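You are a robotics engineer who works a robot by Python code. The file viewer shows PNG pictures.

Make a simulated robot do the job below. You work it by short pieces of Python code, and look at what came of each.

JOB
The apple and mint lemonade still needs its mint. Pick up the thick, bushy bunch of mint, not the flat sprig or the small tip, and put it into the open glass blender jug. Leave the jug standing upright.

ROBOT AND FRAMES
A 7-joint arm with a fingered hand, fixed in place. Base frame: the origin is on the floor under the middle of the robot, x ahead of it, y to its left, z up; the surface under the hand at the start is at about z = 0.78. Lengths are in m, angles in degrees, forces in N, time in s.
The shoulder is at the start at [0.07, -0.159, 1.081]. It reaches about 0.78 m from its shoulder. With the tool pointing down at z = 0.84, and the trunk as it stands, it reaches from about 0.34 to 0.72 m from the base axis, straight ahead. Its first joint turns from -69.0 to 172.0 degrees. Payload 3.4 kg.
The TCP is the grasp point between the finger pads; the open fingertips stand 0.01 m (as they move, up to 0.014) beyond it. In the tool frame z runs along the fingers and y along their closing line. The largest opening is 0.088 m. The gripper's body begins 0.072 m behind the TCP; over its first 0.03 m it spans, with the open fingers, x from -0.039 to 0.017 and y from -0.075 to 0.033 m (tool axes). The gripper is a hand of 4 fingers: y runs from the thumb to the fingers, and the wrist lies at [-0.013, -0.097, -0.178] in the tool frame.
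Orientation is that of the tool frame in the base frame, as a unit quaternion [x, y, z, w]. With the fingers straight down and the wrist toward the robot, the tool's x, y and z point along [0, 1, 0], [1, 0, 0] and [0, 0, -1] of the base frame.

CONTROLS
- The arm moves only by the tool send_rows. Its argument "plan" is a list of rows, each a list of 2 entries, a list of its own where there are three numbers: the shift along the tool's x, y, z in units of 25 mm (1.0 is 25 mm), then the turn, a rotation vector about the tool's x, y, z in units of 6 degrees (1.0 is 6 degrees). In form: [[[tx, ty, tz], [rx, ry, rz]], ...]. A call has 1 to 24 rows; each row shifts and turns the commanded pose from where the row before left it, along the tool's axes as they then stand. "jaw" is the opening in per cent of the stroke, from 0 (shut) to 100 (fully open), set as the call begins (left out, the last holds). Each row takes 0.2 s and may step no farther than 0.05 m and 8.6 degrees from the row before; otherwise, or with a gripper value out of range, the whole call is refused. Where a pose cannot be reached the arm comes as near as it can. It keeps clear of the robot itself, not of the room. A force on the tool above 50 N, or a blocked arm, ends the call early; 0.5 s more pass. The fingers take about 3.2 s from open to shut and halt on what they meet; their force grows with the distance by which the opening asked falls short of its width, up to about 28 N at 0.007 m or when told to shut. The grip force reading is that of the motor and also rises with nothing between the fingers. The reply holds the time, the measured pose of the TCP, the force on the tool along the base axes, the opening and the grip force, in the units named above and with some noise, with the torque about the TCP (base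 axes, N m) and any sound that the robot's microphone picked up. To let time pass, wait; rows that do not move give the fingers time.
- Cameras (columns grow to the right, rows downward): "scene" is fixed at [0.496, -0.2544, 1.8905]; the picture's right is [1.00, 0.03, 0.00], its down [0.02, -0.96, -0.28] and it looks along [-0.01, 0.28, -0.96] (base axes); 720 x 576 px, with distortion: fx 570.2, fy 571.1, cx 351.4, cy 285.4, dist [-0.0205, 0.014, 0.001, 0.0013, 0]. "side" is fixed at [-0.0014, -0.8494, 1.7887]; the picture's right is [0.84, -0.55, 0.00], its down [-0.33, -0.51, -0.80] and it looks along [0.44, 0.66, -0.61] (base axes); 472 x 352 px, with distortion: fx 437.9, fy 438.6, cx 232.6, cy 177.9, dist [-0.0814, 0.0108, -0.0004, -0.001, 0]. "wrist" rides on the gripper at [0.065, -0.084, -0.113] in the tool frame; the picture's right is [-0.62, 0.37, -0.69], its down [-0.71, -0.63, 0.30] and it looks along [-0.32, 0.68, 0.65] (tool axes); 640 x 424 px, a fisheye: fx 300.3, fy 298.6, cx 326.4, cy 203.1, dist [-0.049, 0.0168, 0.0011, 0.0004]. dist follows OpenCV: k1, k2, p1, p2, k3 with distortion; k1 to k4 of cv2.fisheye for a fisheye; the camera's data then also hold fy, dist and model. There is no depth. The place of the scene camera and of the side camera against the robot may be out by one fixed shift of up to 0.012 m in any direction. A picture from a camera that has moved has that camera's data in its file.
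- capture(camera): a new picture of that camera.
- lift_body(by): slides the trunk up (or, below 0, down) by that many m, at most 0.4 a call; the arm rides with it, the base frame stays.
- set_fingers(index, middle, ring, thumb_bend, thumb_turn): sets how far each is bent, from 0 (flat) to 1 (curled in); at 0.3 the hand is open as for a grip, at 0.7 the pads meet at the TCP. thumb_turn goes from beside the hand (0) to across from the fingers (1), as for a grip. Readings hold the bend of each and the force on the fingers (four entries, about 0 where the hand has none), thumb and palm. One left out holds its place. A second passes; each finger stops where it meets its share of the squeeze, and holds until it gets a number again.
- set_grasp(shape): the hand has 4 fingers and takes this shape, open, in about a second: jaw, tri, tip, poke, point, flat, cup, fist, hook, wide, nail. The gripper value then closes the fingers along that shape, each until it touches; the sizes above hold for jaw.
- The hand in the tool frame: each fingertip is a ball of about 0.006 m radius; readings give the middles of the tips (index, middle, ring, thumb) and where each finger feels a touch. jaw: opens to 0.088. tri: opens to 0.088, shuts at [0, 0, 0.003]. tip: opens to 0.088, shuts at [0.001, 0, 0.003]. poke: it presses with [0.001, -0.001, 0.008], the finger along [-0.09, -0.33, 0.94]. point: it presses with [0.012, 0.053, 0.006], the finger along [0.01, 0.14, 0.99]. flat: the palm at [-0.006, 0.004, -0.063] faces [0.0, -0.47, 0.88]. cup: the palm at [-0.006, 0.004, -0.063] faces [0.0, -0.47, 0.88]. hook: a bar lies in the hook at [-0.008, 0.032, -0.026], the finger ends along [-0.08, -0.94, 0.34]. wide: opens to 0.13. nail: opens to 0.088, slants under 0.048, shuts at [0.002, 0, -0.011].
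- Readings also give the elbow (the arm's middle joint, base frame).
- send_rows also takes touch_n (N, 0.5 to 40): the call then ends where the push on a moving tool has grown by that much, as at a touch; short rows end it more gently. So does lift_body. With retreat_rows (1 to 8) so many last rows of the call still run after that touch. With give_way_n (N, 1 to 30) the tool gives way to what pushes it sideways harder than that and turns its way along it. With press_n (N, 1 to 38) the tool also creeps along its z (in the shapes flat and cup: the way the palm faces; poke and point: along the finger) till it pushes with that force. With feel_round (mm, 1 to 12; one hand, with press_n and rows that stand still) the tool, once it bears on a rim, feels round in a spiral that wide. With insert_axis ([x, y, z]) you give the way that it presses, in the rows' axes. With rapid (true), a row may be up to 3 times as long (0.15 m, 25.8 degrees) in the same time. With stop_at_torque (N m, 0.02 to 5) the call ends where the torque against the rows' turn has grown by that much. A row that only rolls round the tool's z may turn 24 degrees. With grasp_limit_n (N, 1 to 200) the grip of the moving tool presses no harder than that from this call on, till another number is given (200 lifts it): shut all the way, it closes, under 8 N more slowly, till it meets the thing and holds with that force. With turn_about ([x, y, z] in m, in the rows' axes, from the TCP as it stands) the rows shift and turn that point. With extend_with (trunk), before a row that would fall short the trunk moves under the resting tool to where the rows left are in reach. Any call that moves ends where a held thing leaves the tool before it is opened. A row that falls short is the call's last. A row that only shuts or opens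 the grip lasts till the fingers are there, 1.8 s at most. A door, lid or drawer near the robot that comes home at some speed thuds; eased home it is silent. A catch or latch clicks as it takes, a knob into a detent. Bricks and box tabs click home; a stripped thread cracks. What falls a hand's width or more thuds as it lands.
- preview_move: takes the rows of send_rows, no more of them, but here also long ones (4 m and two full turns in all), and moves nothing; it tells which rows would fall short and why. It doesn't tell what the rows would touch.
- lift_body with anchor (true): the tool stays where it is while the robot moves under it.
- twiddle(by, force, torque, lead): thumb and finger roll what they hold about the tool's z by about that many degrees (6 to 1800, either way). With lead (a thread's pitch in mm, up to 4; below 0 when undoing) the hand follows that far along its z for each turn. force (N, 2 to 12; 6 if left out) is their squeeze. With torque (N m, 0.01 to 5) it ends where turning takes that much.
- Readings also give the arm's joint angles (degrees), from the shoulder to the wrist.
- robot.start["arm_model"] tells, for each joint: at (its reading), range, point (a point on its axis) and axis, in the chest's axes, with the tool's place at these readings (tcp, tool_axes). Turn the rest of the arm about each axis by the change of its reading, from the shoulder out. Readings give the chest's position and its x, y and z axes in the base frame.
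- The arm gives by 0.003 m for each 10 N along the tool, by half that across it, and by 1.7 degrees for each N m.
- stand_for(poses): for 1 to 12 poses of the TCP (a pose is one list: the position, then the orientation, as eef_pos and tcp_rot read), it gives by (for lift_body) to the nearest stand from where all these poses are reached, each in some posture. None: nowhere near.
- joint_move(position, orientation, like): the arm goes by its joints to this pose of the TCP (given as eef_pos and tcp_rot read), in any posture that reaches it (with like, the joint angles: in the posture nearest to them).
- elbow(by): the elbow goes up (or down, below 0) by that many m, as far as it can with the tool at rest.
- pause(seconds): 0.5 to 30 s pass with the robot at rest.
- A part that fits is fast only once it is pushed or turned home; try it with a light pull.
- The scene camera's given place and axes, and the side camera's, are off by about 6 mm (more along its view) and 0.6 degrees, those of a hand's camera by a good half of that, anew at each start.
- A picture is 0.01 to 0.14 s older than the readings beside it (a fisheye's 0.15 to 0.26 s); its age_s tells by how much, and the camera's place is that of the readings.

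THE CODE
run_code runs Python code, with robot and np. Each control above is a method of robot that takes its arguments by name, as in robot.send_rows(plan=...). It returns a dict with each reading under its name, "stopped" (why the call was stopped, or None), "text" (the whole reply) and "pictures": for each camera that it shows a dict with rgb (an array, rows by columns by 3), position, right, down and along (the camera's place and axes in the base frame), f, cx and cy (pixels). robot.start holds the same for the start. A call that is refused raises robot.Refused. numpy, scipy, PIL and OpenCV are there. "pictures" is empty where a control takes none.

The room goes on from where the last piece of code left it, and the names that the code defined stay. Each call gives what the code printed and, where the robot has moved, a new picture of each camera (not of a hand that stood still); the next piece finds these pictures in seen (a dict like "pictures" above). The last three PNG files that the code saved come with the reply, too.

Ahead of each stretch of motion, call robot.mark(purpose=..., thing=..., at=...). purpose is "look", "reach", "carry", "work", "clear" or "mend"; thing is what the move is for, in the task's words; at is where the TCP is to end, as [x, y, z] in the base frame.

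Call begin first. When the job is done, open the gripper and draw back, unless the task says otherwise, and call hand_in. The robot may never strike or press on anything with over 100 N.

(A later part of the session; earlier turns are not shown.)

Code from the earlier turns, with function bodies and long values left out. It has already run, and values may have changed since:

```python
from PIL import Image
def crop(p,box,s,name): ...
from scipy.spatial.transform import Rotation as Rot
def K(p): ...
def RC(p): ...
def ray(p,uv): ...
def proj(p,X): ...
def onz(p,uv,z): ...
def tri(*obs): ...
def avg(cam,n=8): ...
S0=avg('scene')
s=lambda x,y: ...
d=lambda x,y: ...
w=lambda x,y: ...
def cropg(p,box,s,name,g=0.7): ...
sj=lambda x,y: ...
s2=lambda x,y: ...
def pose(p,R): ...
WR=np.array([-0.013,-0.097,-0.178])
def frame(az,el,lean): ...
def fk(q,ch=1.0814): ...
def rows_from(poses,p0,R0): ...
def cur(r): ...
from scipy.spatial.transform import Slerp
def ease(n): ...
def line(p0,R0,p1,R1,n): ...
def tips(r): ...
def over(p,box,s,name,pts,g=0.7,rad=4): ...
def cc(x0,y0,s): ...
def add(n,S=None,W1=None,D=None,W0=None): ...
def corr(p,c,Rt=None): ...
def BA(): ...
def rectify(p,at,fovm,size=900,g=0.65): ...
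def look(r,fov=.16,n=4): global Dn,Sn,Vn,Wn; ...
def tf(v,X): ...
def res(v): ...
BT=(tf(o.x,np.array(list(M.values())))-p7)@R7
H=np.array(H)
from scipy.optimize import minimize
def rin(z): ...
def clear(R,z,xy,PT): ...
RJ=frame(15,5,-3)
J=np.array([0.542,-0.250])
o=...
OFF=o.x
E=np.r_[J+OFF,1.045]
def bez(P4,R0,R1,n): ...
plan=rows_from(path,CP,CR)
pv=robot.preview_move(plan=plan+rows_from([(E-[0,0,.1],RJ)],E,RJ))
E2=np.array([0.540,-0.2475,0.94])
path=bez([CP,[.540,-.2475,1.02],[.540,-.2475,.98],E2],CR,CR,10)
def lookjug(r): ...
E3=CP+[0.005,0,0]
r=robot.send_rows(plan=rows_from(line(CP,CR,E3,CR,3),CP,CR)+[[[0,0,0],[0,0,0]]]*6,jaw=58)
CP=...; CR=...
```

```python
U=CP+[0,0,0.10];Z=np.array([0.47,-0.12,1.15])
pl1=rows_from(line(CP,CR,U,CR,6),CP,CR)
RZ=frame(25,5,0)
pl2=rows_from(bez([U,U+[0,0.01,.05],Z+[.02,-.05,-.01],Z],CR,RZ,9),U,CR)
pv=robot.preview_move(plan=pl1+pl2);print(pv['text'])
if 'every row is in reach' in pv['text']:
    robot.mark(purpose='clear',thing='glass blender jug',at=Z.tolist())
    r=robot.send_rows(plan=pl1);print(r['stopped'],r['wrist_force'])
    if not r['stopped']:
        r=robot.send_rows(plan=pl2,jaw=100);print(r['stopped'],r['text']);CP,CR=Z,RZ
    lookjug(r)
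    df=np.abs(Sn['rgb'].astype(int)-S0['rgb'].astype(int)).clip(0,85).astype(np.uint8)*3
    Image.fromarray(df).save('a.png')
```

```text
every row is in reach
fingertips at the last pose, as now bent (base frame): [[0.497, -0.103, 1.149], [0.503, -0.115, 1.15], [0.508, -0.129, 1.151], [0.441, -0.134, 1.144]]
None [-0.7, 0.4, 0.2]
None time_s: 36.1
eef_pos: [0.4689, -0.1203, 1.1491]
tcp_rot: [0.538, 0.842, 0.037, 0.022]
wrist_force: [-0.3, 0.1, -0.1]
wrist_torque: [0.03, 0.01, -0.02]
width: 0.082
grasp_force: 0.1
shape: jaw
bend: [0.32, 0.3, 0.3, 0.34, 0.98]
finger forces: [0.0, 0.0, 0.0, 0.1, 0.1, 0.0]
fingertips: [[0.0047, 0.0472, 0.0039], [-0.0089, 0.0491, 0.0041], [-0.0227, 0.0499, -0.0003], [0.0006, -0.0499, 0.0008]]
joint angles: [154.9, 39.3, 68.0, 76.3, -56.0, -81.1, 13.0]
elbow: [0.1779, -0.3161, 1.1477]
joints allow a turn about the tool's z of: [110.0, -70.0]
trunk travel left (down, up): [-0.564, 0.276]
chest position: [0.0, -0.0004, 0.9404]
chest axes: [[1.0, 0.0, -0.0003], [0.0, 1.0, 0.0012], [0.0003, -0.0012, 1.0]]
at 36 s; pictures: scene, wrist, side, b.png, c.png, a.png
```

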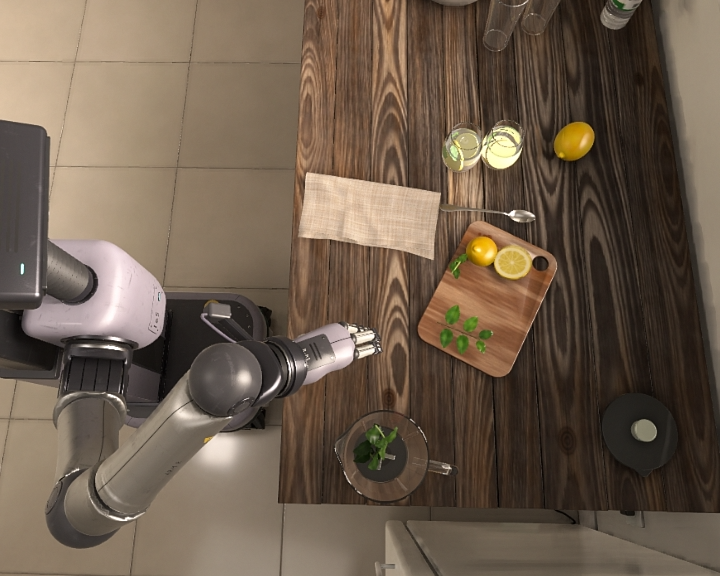

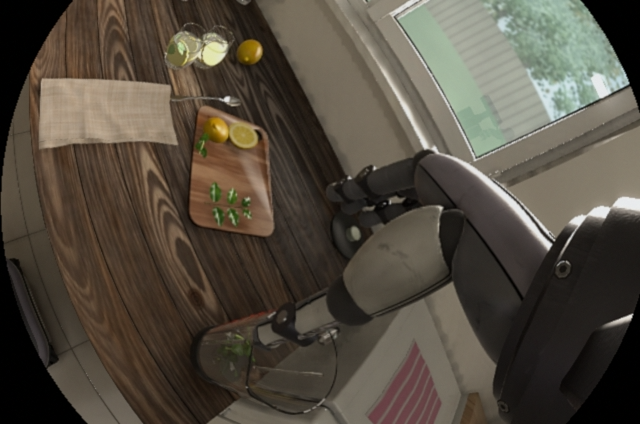

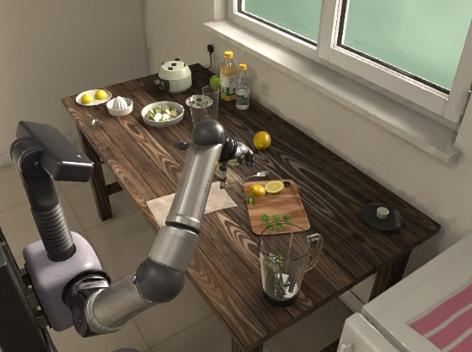

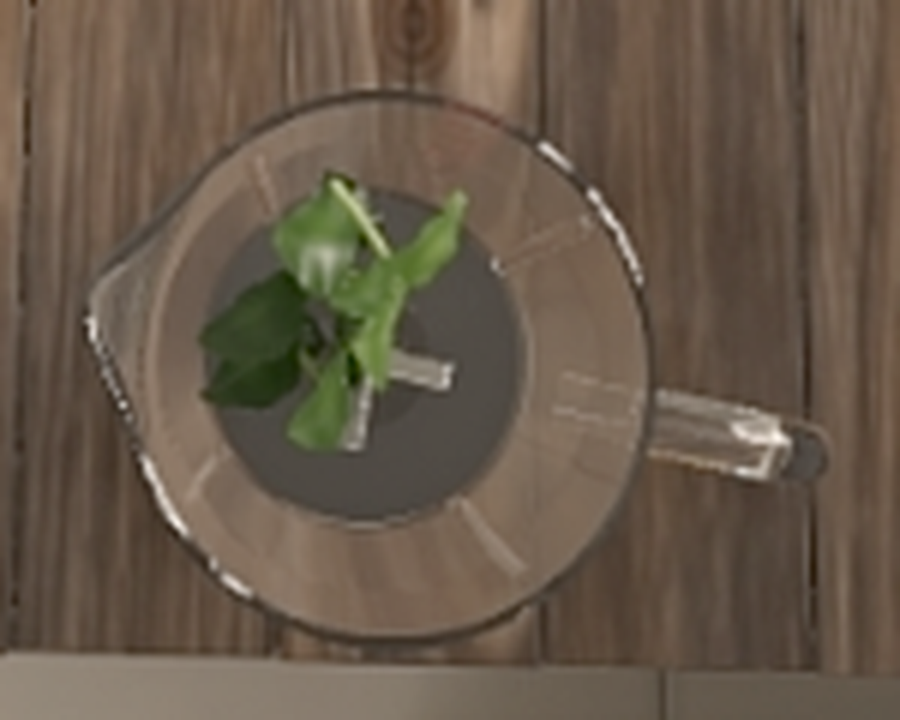

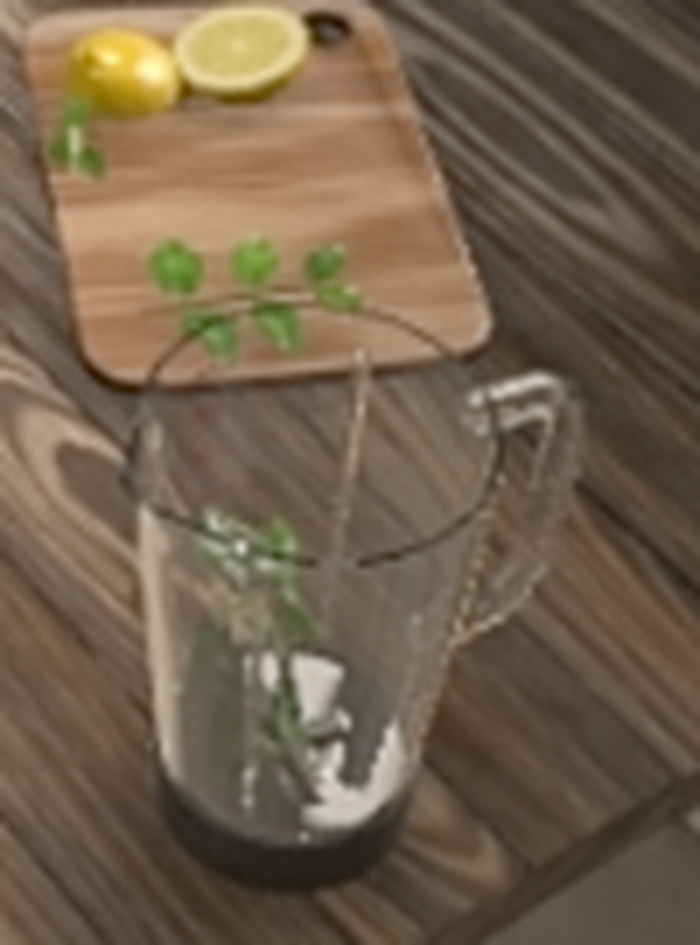

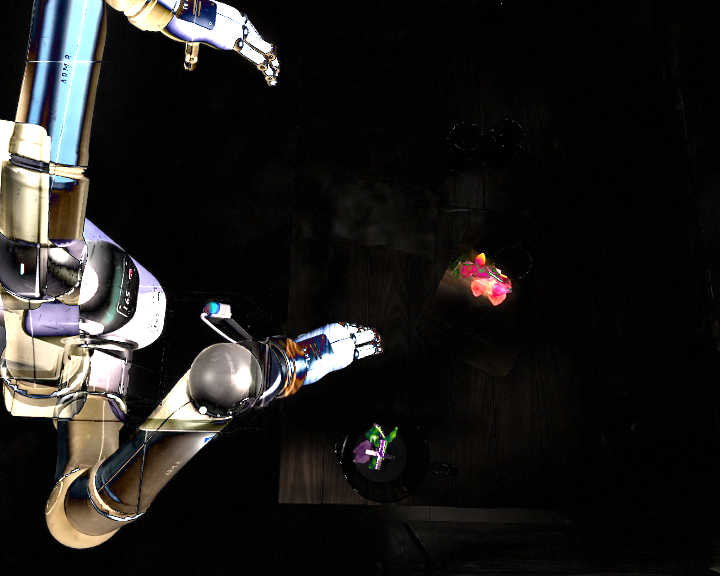

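Request:
hand_in()

```text
Handed in.
```

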